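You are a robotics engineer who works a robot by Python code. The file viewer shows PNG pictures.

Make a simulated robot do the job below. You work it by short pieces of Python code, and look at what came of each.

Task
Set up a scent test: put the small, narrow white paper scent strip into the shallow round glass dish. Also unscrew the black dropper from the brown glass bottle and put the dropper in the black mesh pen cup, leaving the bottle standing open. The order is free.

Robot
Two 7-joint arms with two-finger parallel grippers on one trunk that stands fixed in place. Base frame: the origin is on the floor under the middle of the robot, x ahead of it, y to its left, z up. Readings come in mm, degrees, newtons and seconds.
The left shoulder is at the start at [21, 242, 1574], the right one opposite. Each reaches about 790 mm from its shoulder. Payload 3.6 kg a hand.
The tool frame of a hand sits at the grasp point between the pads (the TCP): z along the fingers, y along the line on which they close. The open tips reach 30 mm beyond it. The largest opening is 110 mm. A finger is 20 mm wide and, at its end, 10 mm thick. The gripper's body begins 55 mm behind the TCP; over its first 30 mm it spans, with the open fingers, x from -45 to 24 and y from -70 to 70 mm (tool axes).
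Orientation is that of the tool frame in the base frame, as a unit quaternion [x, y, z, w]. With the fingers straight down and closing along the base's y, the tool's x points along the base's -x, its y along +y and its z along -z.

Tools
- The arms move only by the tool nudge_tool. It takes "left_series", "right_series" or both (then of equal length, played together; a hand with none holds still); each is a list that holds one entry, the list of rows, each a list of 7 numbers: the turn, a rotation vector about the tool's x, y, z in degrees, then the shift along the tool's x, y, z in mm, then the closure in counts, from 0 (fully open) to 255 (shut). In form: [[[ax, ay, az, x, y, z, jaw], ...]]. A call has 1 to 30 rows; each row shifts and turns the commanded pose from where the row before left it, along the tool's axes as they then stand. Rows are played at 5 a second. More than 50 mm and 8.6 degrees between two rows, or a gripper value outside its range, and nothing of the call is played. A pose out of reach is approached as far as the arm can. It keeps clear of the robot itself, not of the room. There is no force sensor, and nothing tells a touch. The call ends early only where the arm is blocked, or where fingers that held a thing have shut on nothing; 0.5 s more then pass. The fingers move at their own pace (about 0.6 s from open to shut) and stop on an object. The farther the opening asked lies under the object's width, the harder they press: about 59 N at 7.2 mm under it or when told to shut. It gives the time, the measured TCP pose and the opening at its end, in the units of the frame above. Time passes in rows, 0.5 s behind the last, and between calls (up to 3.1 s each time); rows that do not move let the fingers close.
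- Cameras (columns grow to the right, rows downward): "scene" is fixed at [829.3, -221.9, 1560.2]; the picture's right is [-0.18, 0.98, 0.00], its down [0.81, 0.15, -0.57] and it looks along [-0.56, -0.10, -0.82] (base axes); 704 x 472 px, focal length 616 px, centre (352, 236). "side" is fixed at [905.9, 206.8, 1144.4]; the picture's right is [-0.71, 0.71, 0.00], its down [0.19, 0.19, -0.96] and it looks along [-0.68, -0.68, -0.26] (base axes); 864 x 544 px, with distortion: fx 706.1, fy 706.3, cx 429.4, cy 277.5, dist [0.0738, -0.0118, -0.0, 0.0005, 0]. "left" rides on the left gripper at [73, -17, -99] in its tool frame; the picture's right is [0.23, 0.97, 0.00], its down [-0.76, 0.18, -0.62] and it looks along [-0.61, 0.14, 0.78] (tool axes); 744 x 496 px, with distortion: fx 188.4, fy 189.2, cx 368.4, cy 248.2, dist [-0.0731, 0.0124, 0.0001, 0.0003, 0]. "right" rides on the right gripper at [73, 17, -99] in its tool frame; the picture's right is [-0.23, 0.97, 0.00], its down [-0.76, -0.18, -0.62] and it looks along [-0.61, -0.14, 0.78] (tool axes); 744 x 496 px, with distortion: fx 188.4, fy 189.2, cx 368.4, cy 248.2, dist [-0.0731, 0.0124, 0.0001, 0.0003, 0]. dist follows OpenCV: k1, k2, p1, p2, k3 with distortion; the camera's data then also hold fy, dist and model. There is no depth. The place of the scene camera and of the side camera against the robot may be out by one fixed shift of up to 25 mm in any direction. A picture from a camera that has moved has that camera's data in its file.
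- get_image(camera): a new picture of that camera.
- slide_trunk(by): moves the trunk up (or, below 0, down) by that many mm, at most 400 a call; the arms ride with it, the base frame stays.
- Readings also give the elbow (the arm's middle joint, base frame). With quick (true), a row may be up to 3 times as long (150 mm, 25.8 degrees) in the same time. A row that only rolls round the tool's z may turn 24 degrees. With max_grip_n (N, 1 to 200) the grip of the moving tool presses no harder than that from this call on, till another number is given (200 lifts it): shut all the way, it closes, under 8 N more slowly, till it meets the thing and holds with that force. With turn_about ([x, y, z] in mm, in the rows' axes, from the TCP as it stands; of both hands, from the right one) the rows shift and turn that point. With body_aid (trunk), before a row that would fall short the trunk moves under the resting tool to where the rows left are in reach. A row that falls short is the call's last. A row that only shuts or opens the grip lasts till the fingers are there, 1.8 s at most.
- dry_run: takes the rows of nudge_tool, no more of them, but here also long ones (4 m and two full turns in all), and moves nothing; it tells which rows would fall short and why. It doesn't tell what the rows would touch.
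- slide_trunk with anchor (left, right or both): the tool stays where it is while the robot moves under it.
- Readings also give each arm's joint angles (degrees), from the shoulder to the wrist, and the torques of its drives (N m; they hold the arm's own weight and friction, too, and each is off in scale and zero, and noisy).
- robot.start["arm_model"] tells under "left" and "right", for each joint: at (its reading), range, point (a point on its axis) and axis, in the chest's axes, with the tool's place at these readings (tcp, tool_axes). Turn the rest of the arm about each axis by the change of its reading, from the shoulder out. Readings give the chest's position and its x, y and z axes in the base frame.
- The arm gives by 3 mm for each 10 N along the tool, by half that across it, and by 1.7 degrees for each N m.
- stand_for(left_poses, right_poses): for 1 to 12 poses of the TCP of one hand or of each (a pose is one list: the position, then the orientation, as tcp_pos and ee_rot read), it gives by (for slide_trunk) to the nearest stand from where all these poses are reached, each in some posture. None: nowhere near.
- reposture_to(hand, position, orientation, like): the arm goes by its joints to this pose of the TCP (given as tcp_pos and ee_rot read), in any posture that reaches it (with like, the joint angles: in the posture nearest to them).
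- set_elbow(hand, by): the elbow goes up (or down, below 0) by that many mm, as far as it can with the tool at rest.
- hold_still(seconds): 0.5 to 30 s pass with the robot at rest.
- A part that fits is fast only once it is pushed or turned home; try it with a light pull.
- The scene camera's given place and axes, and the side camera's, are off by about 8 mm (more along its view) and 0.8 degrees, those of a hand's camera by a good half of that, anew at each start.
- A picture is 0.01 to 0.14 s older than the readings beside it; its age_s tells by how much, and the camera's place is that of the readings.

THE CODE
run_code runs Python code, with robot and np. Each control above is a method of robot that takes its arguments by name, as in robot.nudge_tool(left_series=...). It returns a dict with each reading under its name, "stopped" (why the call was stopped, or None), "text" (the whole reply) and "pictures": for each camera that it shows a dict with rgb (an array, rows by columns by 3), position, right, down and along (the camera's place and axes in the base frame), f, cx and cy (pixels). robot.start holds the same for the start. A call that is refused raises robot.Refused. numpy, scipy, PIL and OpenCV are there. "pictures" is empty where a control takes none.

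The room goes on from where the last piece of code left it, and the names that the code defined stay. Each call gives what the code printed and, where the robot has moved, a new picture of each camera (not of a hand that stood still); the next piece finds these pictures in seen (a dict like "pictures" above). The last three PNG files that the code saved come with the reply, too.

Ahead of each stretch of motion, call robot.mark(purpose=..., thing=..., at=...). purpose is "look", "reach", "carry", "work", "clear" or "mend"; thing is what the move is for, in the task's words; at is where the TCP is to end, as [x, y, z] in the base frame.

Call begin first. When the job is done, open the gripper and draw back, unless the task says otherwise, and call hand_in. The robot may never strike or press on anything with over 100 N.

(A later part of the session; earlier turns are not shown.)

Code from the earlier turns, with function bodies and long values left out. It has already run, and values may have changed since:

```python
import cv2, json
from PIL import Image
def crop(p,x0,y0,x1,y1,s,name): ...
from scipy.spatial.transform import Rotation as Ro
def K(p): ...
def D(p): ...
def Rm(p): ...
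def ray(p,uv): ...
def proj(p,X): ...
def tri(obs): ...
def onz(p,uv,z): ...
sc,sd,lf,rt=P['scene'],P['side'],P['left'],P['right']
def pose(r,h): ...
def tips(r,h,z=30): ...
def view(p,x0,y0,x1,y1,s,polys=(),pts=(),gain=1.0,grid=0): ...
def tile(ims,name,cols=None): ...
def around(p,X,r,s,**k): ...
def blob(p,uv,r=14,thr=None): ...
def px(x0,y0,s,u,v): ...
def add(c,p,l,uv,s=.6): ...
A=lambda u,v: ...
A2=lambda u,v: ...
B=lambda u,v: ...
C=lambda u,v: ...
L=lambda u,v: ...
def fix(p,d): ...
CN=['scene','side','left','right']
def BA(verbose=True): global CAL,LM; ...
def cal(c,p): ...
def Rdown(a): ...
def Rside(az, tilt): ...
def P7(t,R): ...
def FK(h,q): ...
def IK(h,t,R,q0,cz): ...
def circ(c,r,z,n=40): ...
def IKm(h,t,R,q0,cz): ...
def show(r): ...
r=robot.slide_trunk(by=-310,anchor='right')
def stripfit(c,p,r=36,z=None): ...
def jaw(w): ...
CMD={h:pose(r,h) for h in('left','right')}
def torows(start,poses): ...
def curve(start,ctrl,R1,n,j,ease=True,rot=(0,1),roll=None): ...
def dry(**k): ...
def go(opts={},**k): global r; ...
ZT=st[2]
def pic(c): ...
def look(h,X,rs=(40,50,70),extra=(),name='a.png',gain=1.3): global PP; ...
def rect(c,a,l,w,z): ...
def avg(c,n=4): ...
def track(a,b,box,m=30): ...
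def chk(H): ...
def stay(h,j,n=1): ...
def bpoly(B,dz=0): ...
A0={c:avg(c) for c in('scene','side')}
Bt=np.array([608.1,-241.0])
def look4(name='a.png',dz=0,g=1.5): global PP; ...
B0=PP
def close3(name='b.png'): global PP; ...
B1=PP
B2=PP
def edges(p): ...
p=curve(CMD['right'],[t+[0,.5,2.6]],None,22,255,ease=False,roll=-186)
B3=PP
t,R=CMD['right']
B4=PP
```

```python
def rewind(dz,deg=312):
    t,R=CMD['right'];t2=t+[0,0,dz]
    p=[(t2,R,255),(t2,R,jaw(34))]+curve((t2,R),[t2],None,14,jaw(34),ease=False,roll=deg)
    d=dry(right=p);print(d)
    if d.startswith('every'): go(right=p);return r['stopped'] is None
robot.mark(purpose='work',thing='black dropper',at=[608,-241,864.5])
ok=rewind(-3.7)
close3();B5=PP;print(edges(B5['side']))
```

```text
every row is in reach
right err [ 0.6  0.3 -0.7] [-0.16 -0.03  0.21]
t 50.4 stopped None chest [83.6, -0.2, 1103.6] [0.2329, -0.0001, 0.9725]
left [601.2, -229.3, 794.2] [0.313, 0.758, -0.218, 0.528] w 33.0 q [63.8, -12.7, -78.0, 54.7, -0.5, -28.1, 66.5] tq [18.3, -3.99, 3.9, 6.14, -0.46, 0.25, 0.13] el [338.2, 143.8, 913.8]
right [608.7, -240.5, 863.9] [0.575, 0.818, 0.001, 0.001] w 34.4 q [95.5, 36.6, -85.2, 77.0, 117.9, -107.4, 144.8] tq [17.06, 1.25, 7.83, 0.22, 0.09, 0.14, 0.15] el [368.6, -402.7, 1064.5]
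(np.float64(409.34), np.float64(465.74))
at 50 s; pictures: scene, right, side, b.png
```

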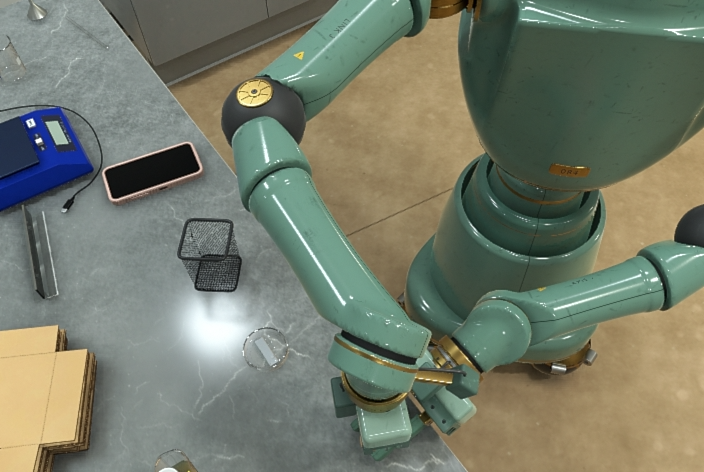

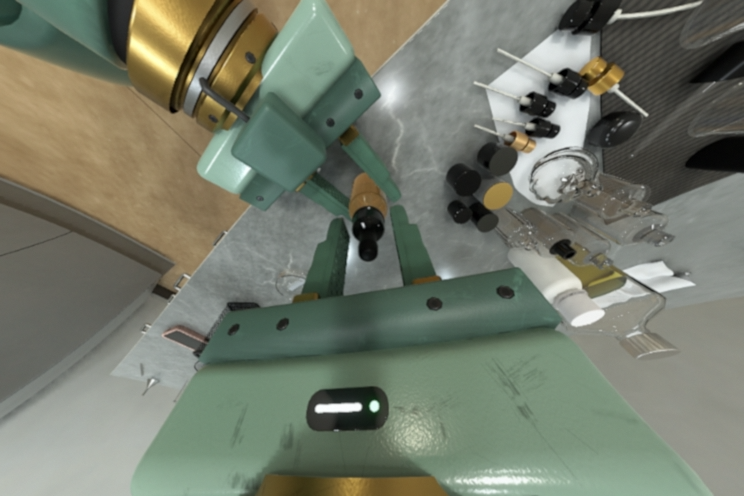

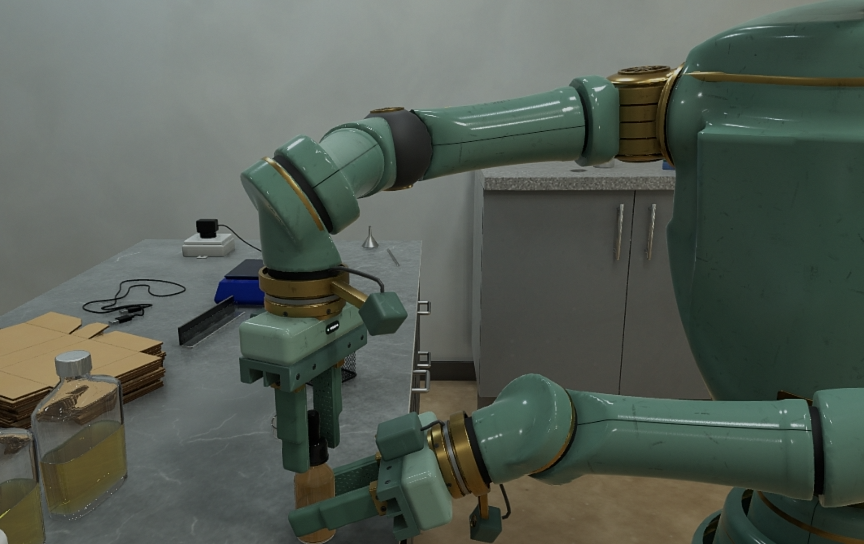

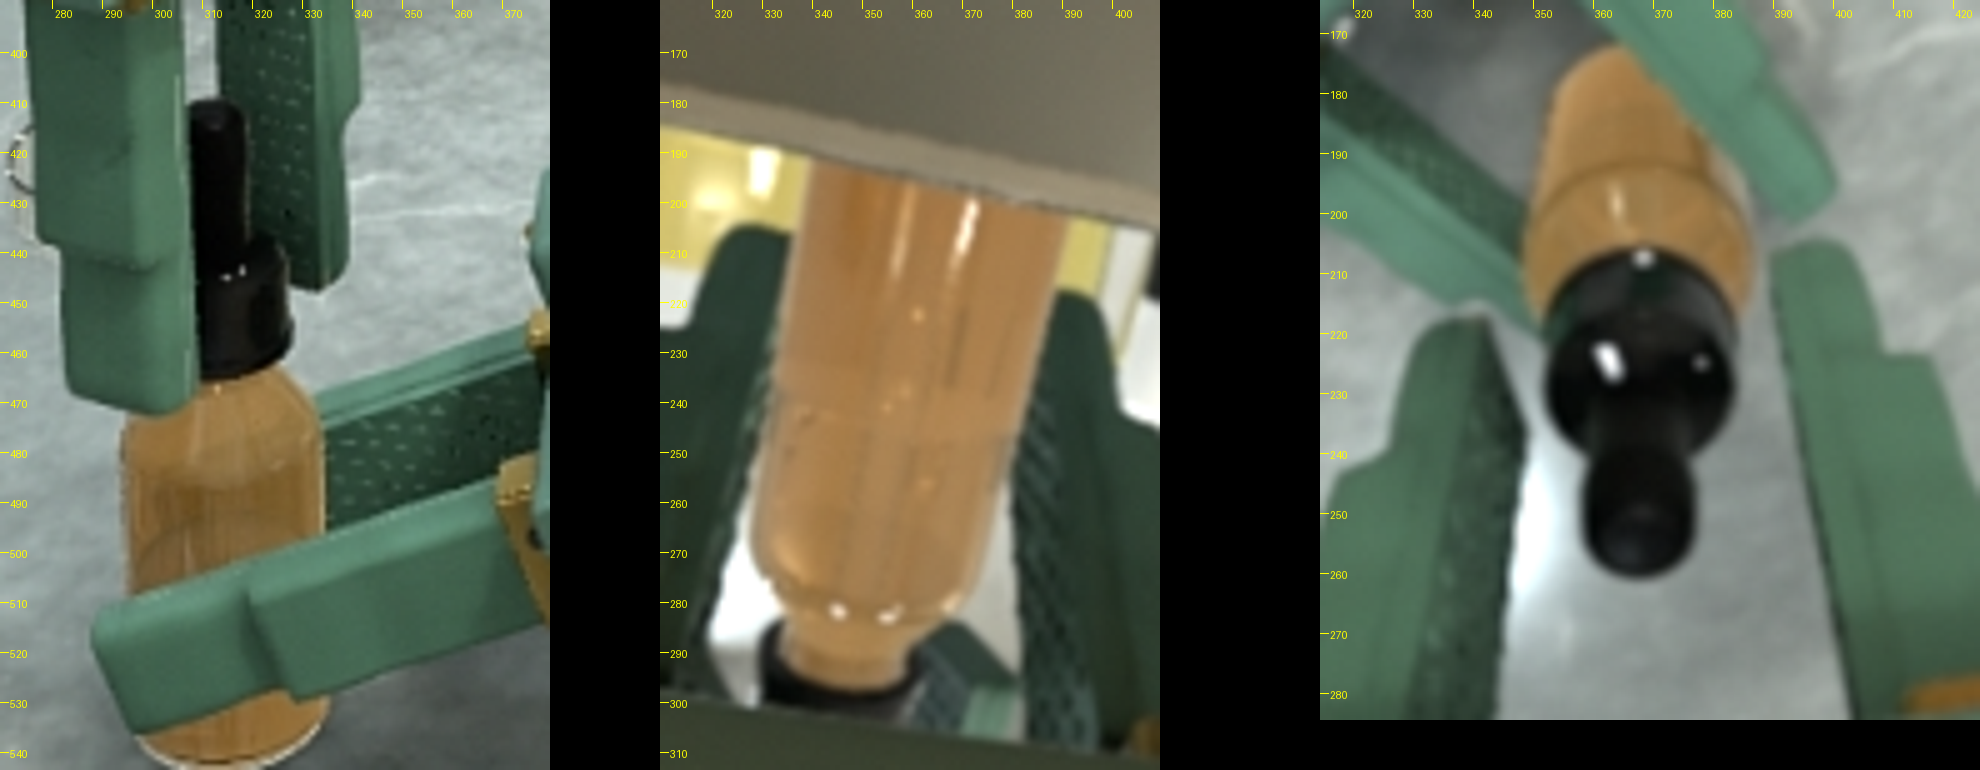

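```python
t,R=CMD['right']
go(right=stay('right',255)+curve(CMD['right'],[t+[0,0,3.4]],None,15,255,ease=False,roll=-127))
close3();B6=PP
print([edges(b['side']) for b in(B5,B6)],track(B5['side'],B6['side'],(286,505,345,538),4))
```

```text
right err [ 0.2 -0.8 -1.9] [-0.05 -0.16  0.18]
t 54.6 stopped None chest [83.7, -0.2, 1103.1] [0.2334, -0.0002, 0.9724]
left [600.9, -229.4, 794.3] [0.313, 0.758, -0.217, 0.53] w 33.0 q [63.9, -12.7, -78.0, 54.9, -0.4, -28.4, 66.4] tq [18.32, -2.98, 4.49, 5.56, -0.41, -0.05, 0.25] el [336.6, 145.4, 911.3]
right [608.3, -241.6, 866.1] [-0.476, 0.88, 0.001, 0.001] w 22.5 q [84.7, 34.4, -66.2, 77.1, 114.1, -122.1, 23.4] tq [16.83, 2.56, 6.82, 1.46, 0.11, -0.22, 0.13] el [363.5, -395.1, 1019.9]
[(np.float64(409.34), np.float64(465.74)), (np.float64(404.74), np.float64(461.21))] (array([ 0.36, -0.35], dtype=float32), 0.975655414175864)
at 55 s; pictures: scene, right, side, b.png
```

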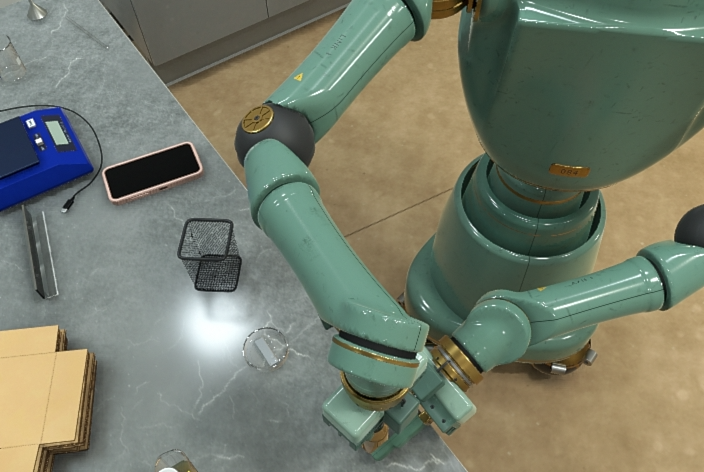

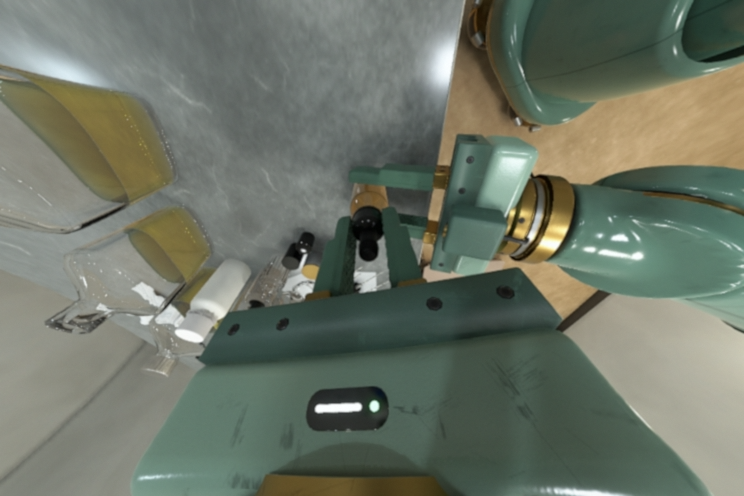

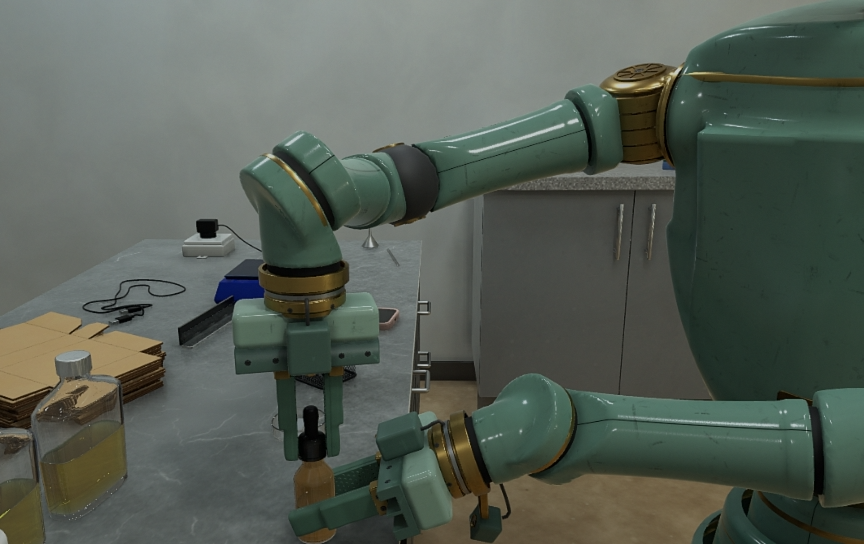

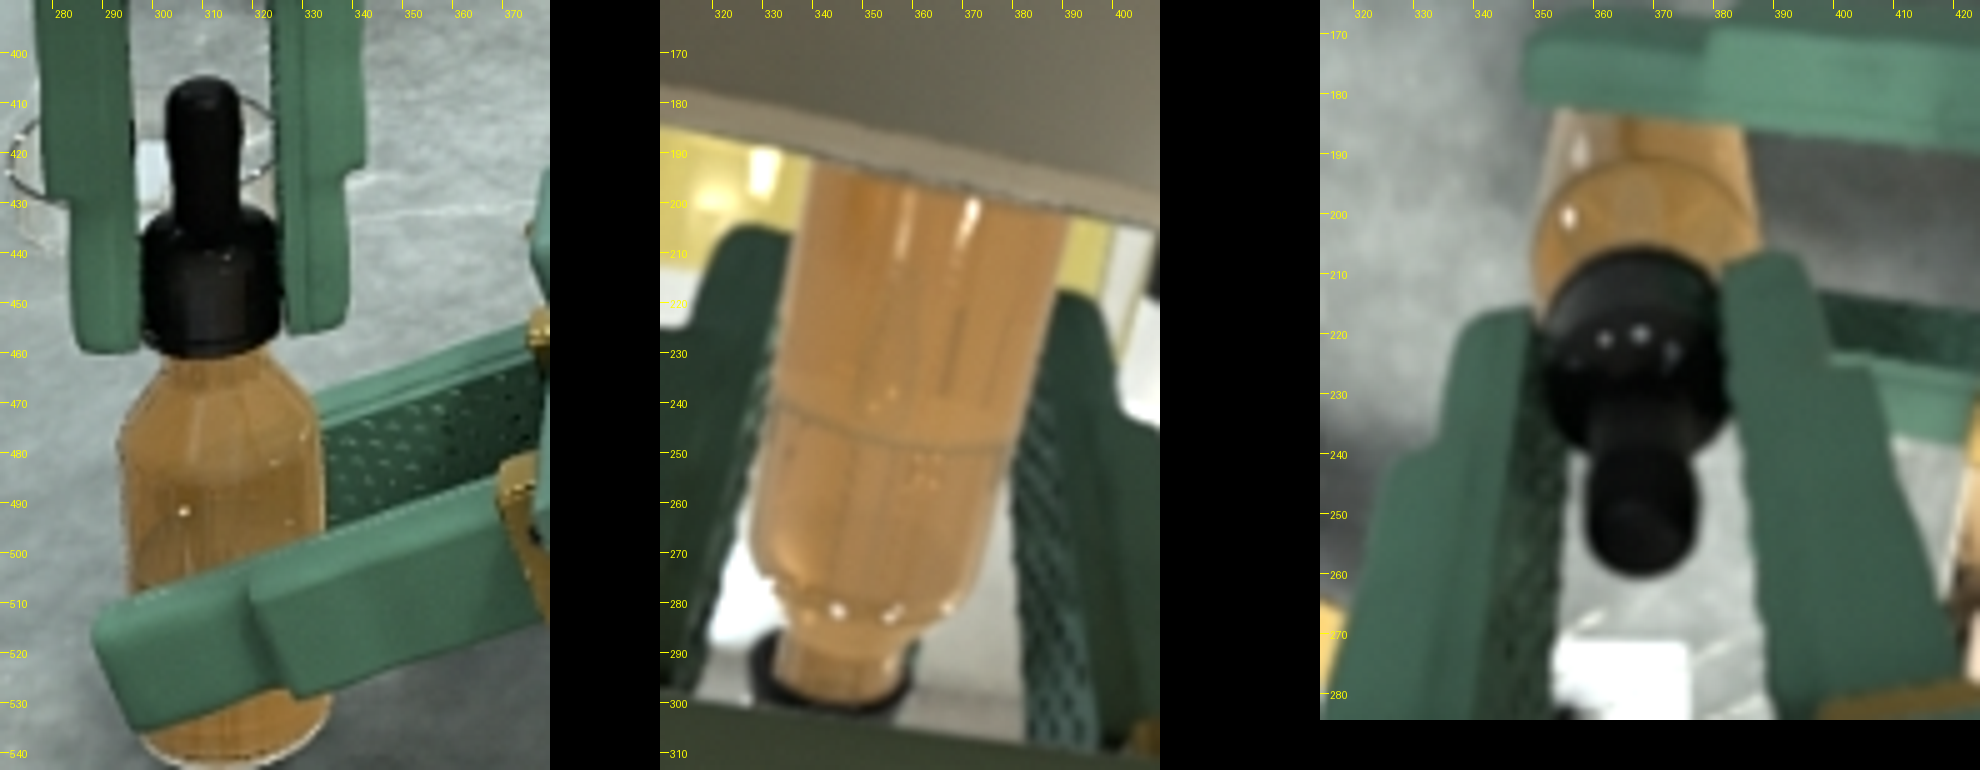

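```python
t,R=CMD['right']
robot.mark(purpose='carry',thing='black dropper',at=[t[0],t[1],t[2]+95])
go(right=curve(CMD['right'],[t+[-.6,.6,15],t+[-.6,.6,95]],R,10,255))
PP={c:avg(c,3) for c in CN}
zs=[np.r_[Bt,ZT+z] for z in range(70,180,10)]
cupT=LM['cupT'];print(cupT)
scc=cal('scene',sc);print([onz(scc,px(160,200,4,u,v),cupT[2]) for u,v in((110,77),(293,80),(262,238),(72,235))])
tile([view(cal('side',PP['side']),260,285,370,485,5,gain=1.8,grid=10,pts=[z+[-8,5.5,0] for z in zs]),view(PP['right'],315,125,425,285,6,grid=10,gain=1.3)],'b.png')
```

```text
right err [ -0.8   0.7 -32.3] [ 0.11 -0.2   0.18]
t 56.3 stopped stopped in row 7 (right hand): the held thing left the tool; the commanded pose is now the measured one chest [83.8, -0.2, 1103.1] [0.2335, -0.0002, 0.9724]
left [601.3, -229.1, 794.2] [0.313, 0.758, -0.217, 0.53] w 33.0 q [63.8, -12.6, -78.0, 54.9, -0.5, -28.3, 66.5] tq [17.88, -4.64, 3.99, 5.89, -0.47, 0.35, 0.16] el [333.1, 145.6, 912.8]
right [606.7, -239.5, 930.7] [-0.476, 0.88, 0.0, 0.002] w 0.4 q [93.4, 35.2, -68.8, 78.2, 125.0, -129.2, 29.8] tq [17.41, 1.7, 7.27, 0.96, 0.12, 0.12, 0.15] el [371.4, -396.6, 1060.2]
[ 401.47 -505.39  851.19]
[array([ 372.91, -540.85,  851.19]), array([ 364.02, -476.94,  851.19]), array([ 428.81, -469.4 ,  851.19]), array([ 437.82, -532.91,  851.19])]
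at 56 s; pictures: scene, right, side, b.png
```

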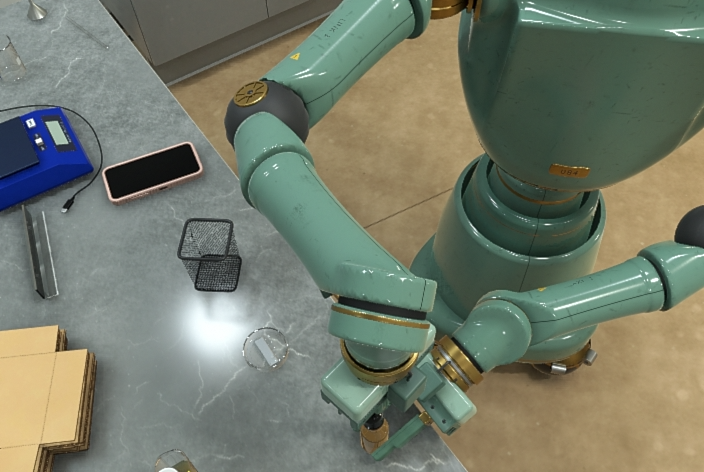

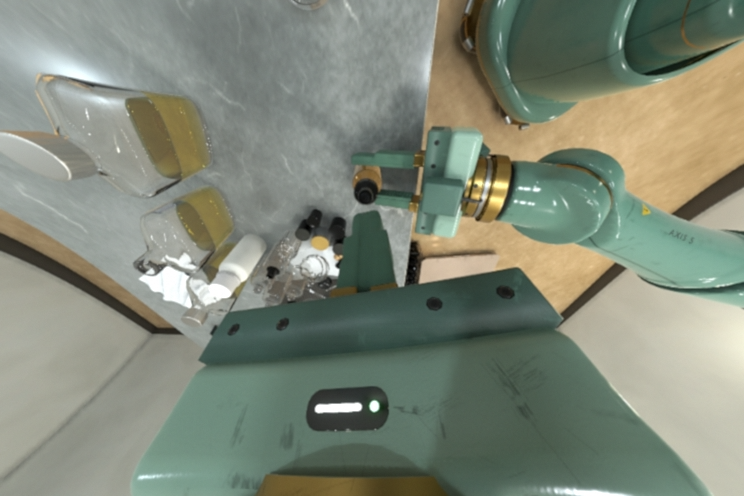

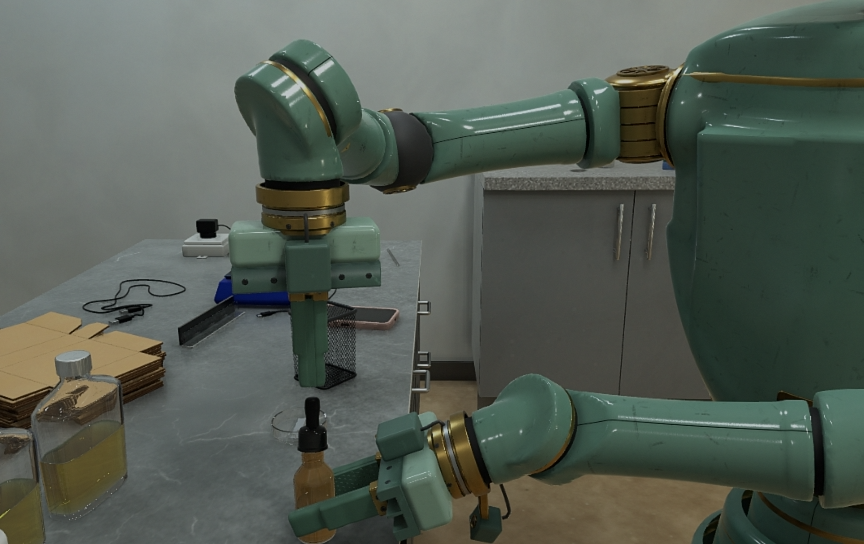

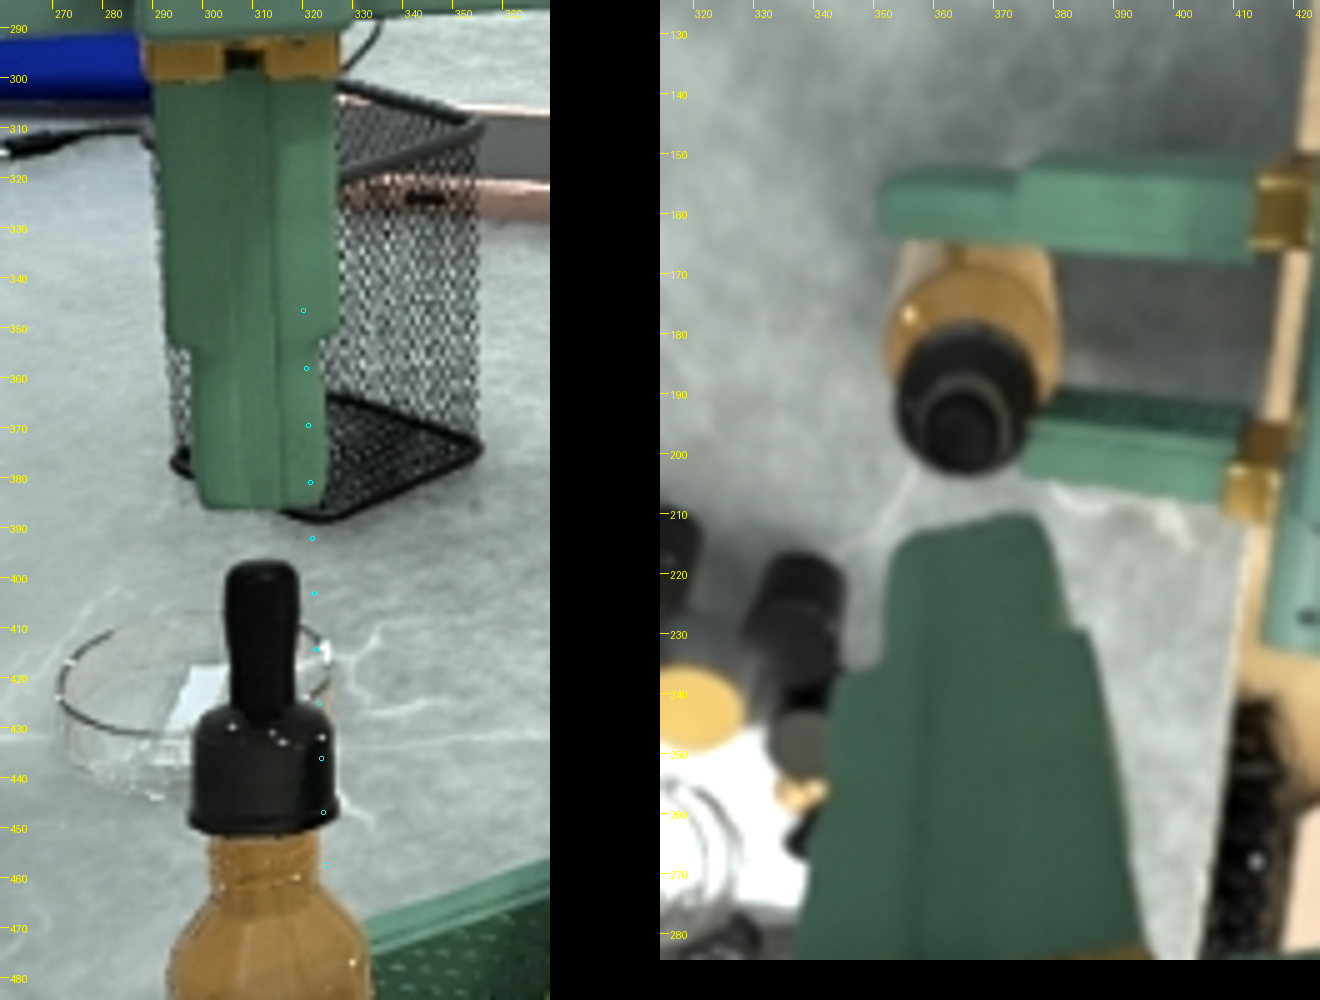

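```python
CMD['right']=pose(r,'right');rs=r
PP={c:avg(c,8) for c in CN};M0=PP
tile([view(PP['side'],280,385,350,544,7,gain=2.2,grid=10),view(B6['side'],280,385,350,544,7,gain=2.2,grid=10),view(PP['scene'],350,390,400,465,12,gain=1.6,grid=10)],'a.png')
tile([view(PP['left'],310,170,410,314,7,grid=10,gain=1.6),view(B6['left'],310,170,410,314,7,grid=10,gain=1.6)],'b.png')
tile([view(PP['right'],340,150,395,215,14,grid=10,gain=2)],'c.png')
```

```text
at 56 s; pictures: a.png, b.png, c.png
```

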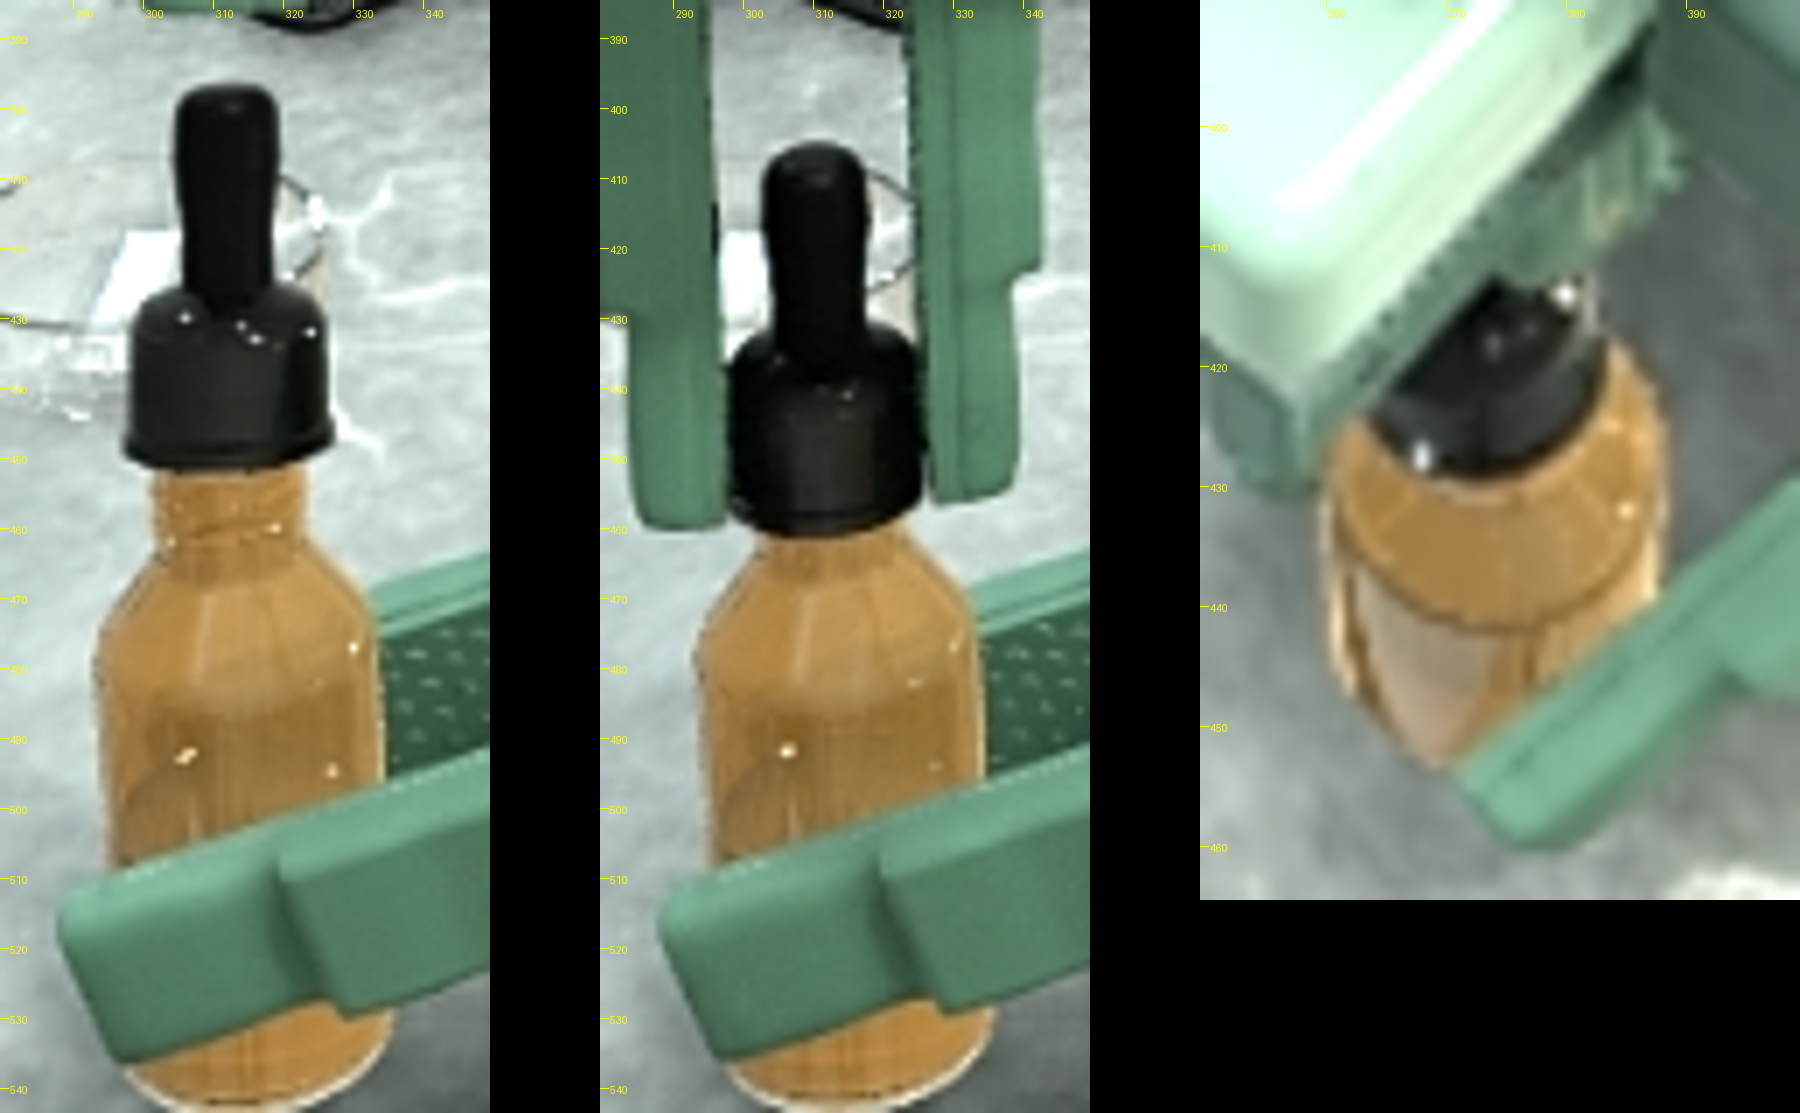

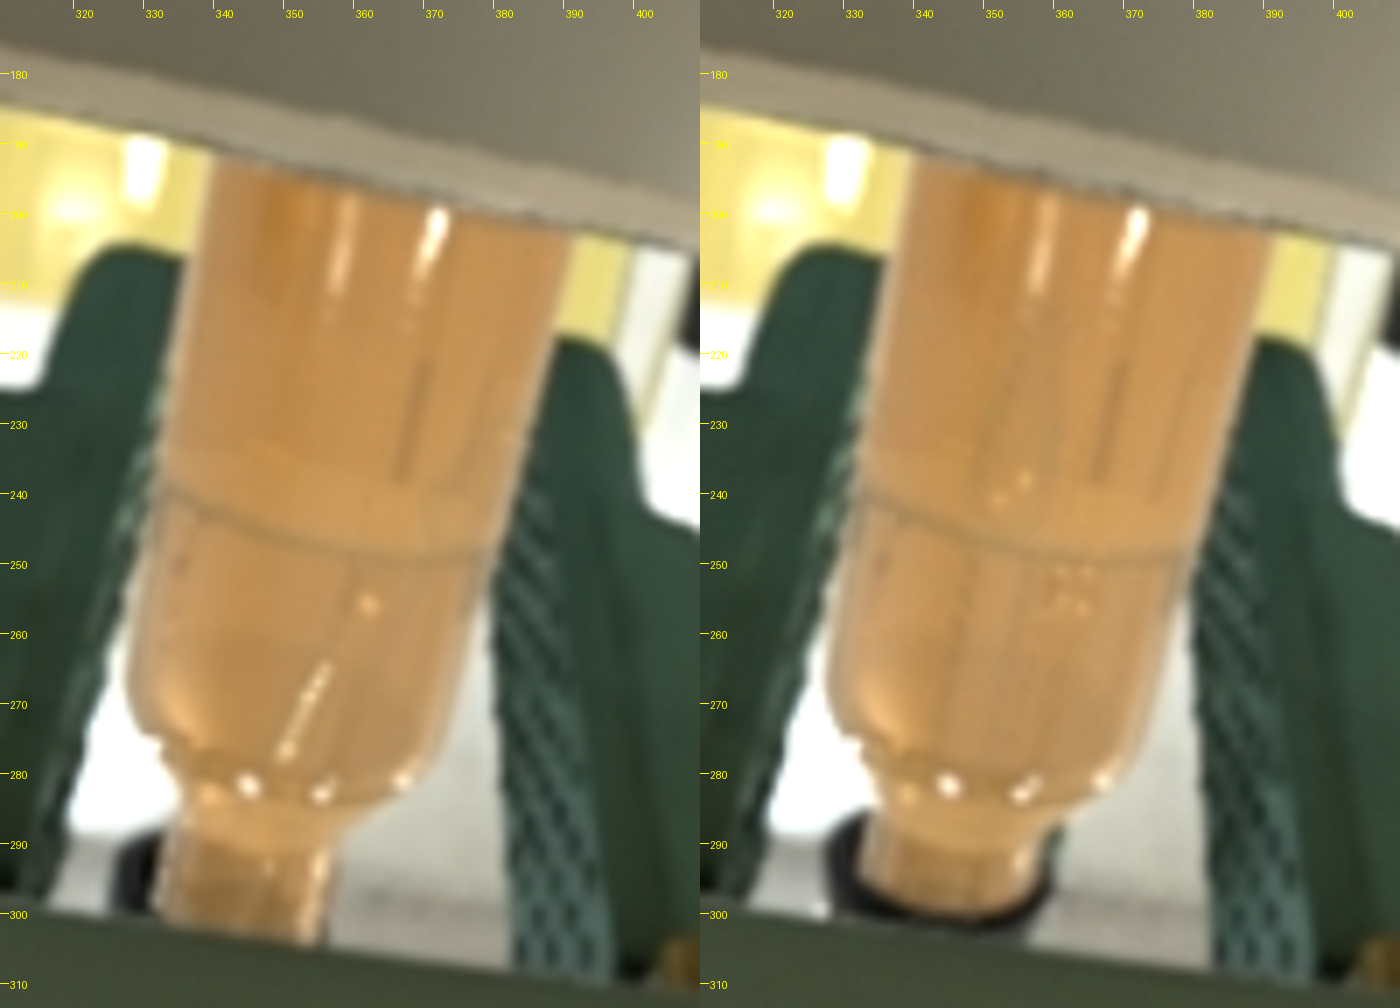

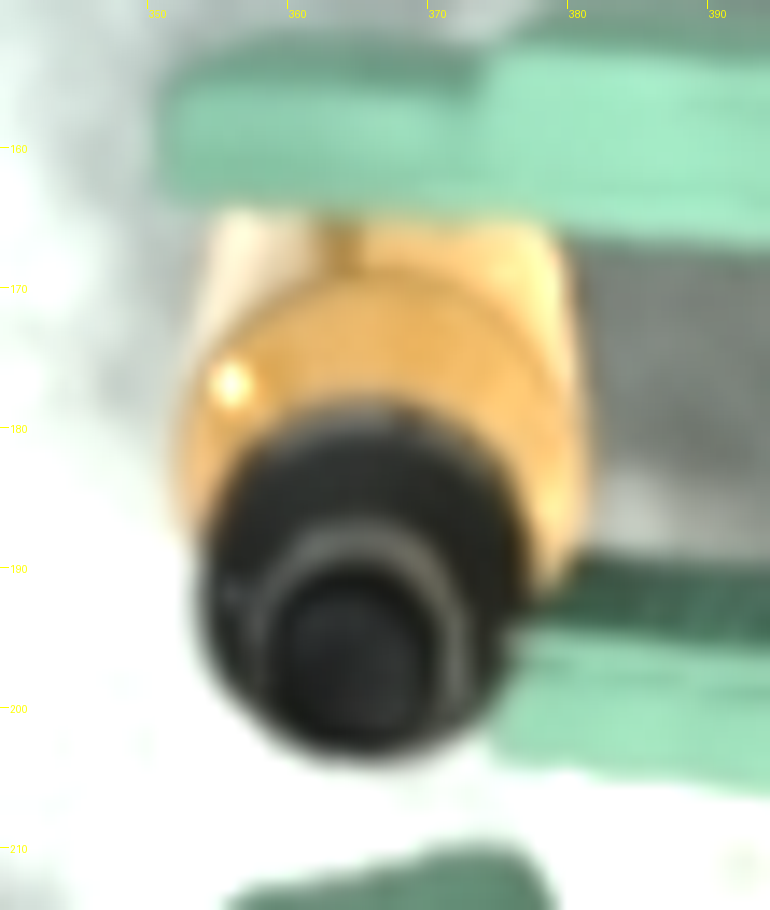

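```python
print('bottle in left hand',track(B6['left'],M0['left'],(338,278,372,287),3))
PROF=[(12.3,0),(12.3,2),(11.5,3),(11.4,15),(10.3,17.7),(8,19),(5.3,19.5),(5.3,25),(6.1,32),(6.1,39),(5.2,41.3),(3,42.2)]
def dpoly(o,ax):
    ax=ax/np.linalg.norm(ax);u=np.cross(ax,[1,0,0]);u/=np.linalg.norm(u);v=np.cross(ax,u);a=np.linspace(0,2*np.pi,40,endpoint=False)[:,None]
    return [o+ax*z+q*(np.cos(a)*u+np.sin(a)*v) for q,z in PROF]
cs,cc,cr=[cal(c,M0[c]) for c in('side','scene','right')]
print('shoulder circle in right',proj(cr,np.r_[Bt,ZT+56]))
off=proj(cr,np.r_[Bt,ZT+56])[0]-[366.8,182.8];print(off)
o1,e=tri([(cs,(312.3,447.6)),(cc,(373,419.5)),(cr,np.array([365.7,189.2])+off)]);print(o1,e)
o2,e=tri([(cs,(311.8,400.3)),(cr,np.array([365,197.3])+off)]);print(o2,e)
ax=(o2-o1)/np.linalg.norm(o2-o1);print(ax,np.degrees(np.arccos(ax[2])),np.degrees(np.arctan2(ax[1],ax[0])),np.linalg.norm(o2-o1))
o=o1-ax
po=dpoly(o,ax)[::2]+[circ(Bt,16.6,ZT+56),circ(Bt,9,ZT+72),np.array([o,o-ax*62])]
tile([view(cs,280,385,350,544,6,gain=2.2,polys=po),view(cal('side',B0['side']),280,385,350,544,6,gain=2.2,polys=dpoly(np.r_[Bt,ZT+68],np.array([0,0,1.]))[::2]),view(cc,350,390,400,465,10,gain=1.6,polys=po),view(cr,345,155,390,215,12,gain=2,polys=po)],'a.png')
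def enh(p,box,s):
    x0,y0,x1,y1=box;g=np.asarray(p['rgb']).astype(np.float32).mean(2);g=g-cv2.GaussianBlur(g,(0,0),4)
    return Image.fromarray(np.clip(128+g*14,0,255).astype(np.uint8)).crop(box).resize(((x1-x0)*s,(y1-y0)*s),Image.BICUBIC).convert('RGB')
tile([enh(b['left'],(320,185,400,310),6) for b in(B1,B6,M0)]+[enh(A0['side'],(280,440,350,544),7)],'b.png')
```

```text
bottle in left hand (array([-0.01,  0.12], dtype=float32), 0.9790577578701959)
shoulder circle in right [[362.97 184.25]]
[-3.83  1.45]
[ 607.1 -242.5  839.5] [[0.1, -0.0], [-0.3, 0.1], [0.3, 0.1]]
[ 600.9 -248.6  878.6] [[0.6, 0.0], [-0.6, 0.1]]
[-0.15 -0.15  0.98] 12.541112198408198 -135.46580908276522 40.0557112032729
at 56 s; pictures: b.png
```

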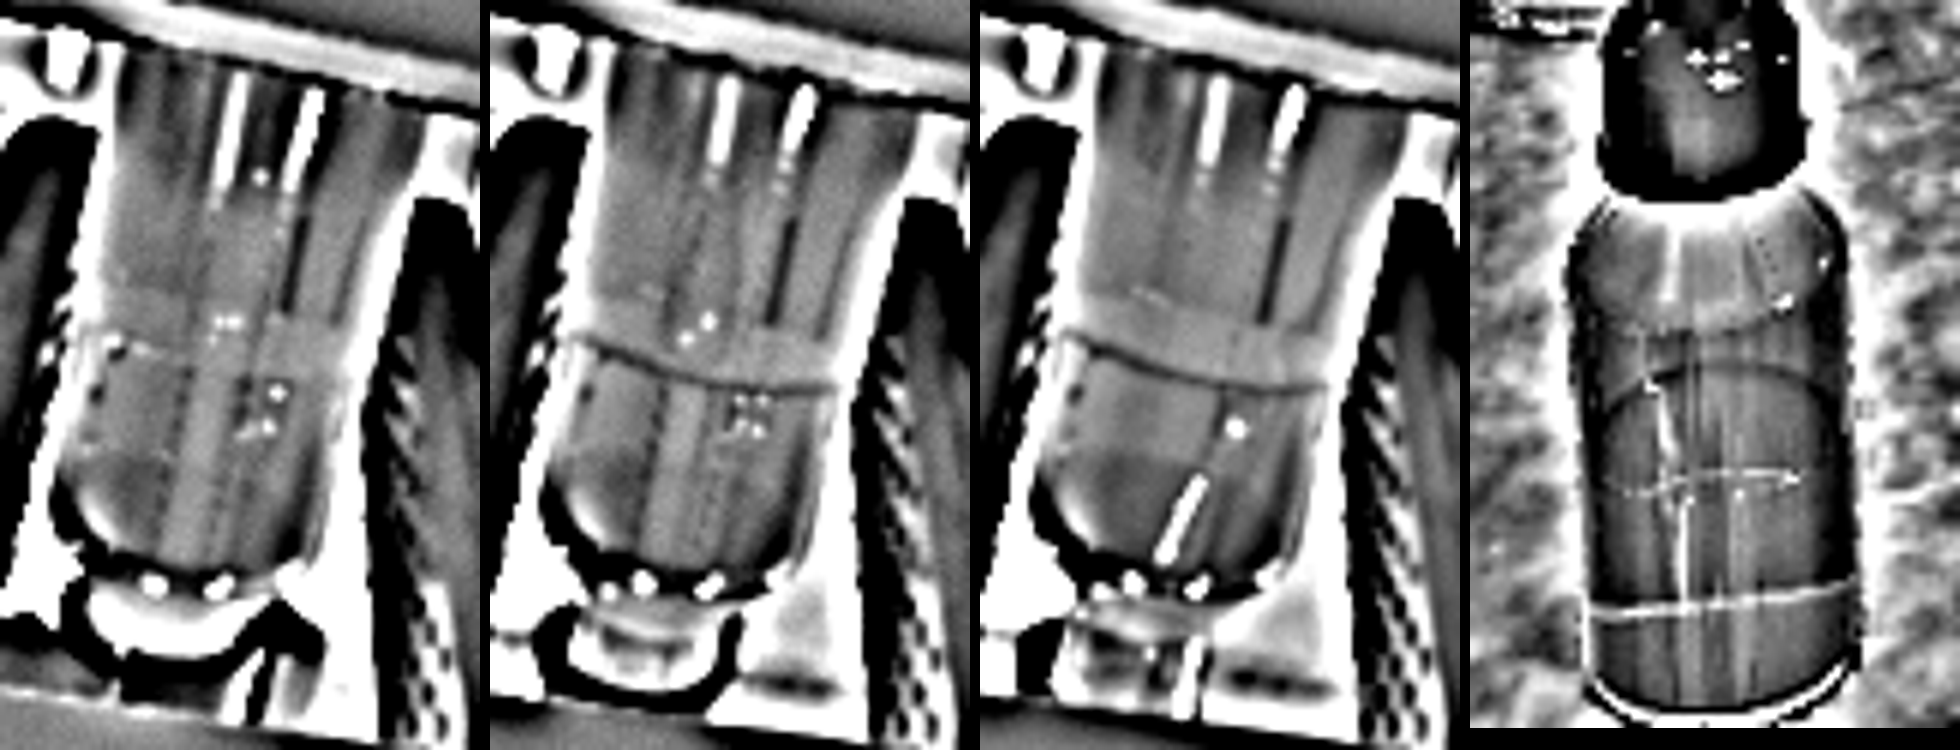

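View /workdir/runs/start0/a.png

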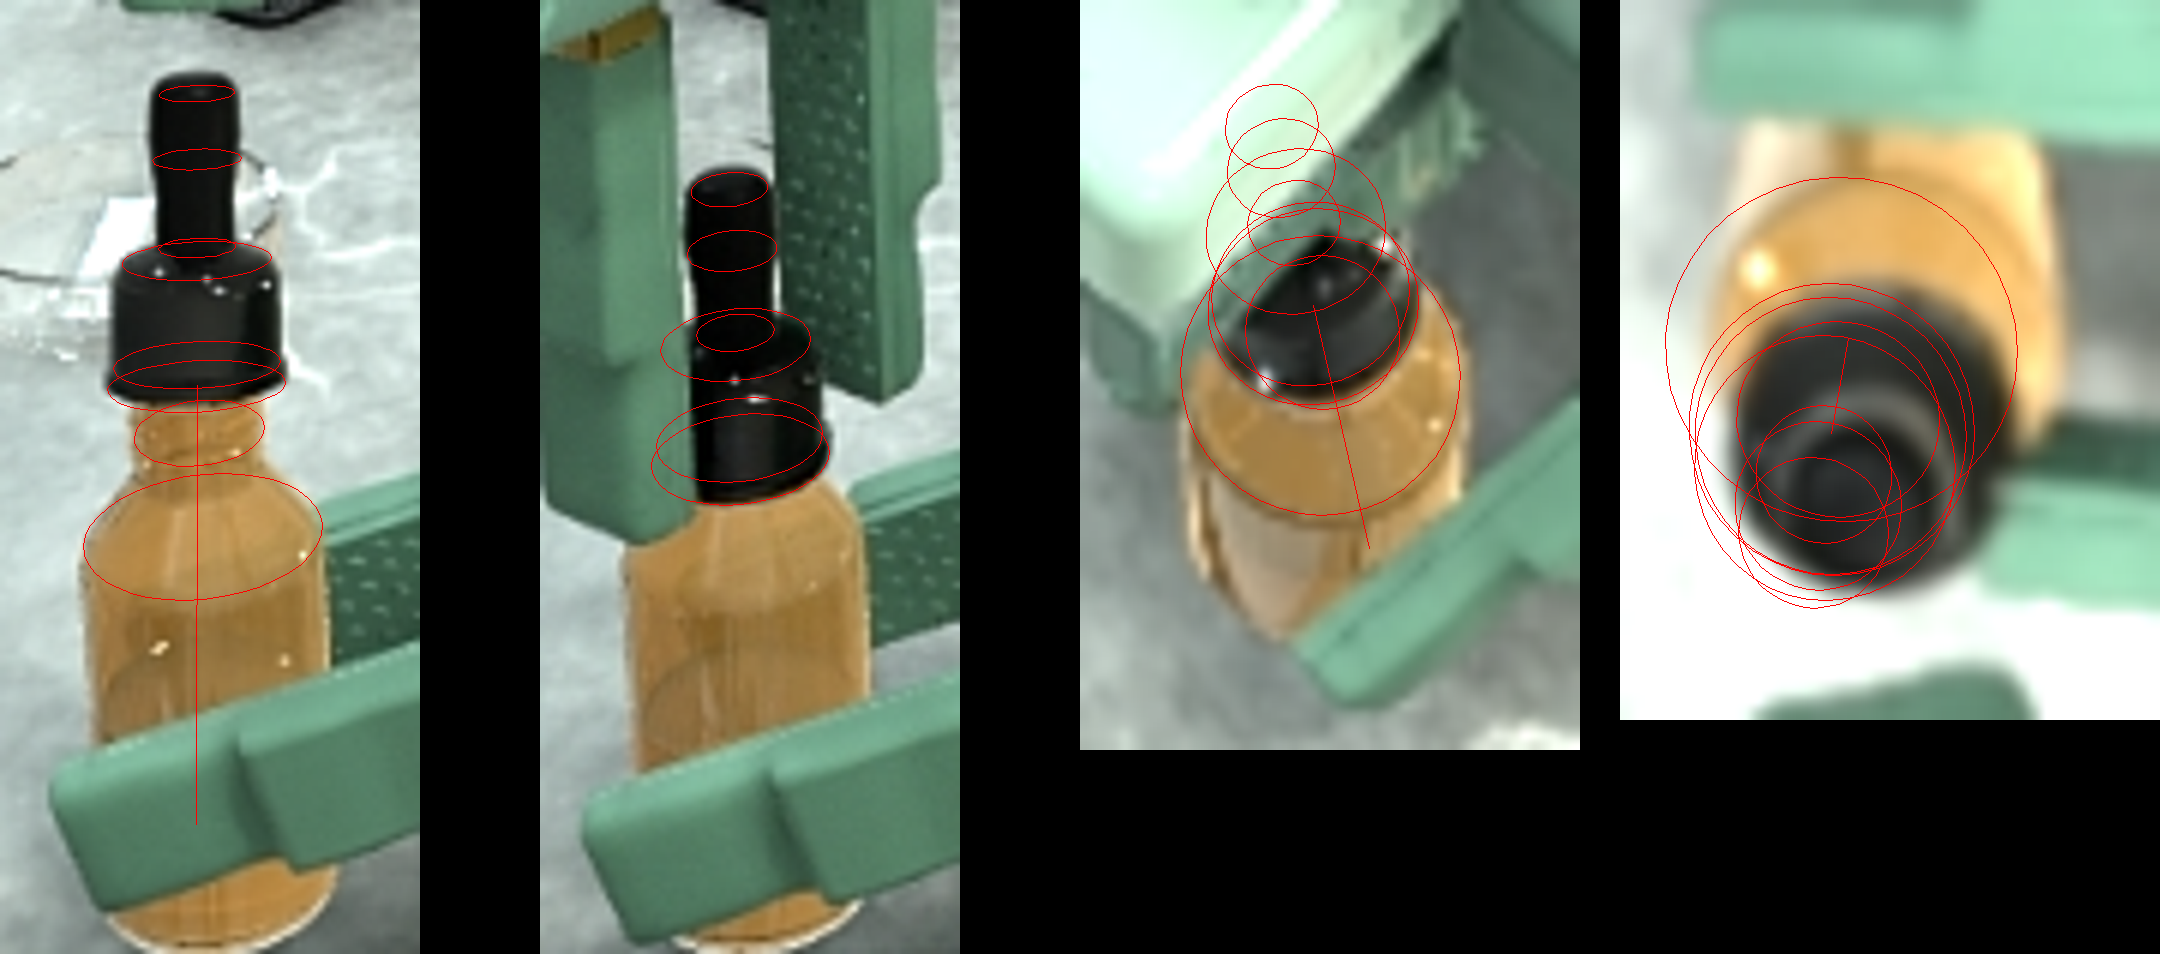

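```python
o=np.array([607.5,-242.0,839.0]);az=np.radians(227);tl=np.radians(12)
ax=np.array([np.cos(az)*np.sin(tl),np.sin(az)*np.sin(tl),np.cos(tl)])
rvT=np.cross([0,0,1],ax);rvT=rvT/np.linalg.norm(rvT)*tl
Rg=Ro.from_rotvec(rvT).as_matrix()@Rdown(56.8);tg=o+ax*32.5
robot.mark(purpose='mend',thing='black dropper',at=[float(v) for v in tg])
go(right=stay('right',jaw(38))+curve(CMD['right'],[tg],Rg,8,jaw(38)))
PP={c:avg(c,3) for c in CN};M1=PP
tile([view(PP['side'],270,380,360,490,7,gain=1.9,grid=10),view(PP['right'],315,165,425,285,6,grid=10,gain=1.5),view(cal('scene',PP['scene']),340,385,410,465,9,gain=1.5,polys=tips(r,'right'))],'m1.png')
```

```text
right err [0.61 1.04 0.81] [-0.23  0.27  0.03]
t 58.6 stopped None chest [83.7, -0.3, 1103.1] [0.2334, -0.0003, 0.9724]
left [601.2, -229.2, 794.3] [0.313, 0.758, -0.217, 0.53] w 33.0 q [63.9, -12.6, -78.0, 54.9, -0.4, -28.3, 66.5] tq [18.22, -3.97, 4.16, 6.38, -0.38, 0.2, 0.16] el [333.1, 145.6, 912.8]
right [603.5, -245.9, 871.6] [-0.473, 0.875, 0.034, 0.096] w 37.9 q [78.6, 41.5, -59.1, 86.9, 108.0, -110.1, 17.3] tq [16.31, 3.47, 7.8, 1.66, 0.1, 0.27, 0.09] el [339.0, -431.2, 1006.5]
at 59 s; pictures: scene, right, side, m1.png
```

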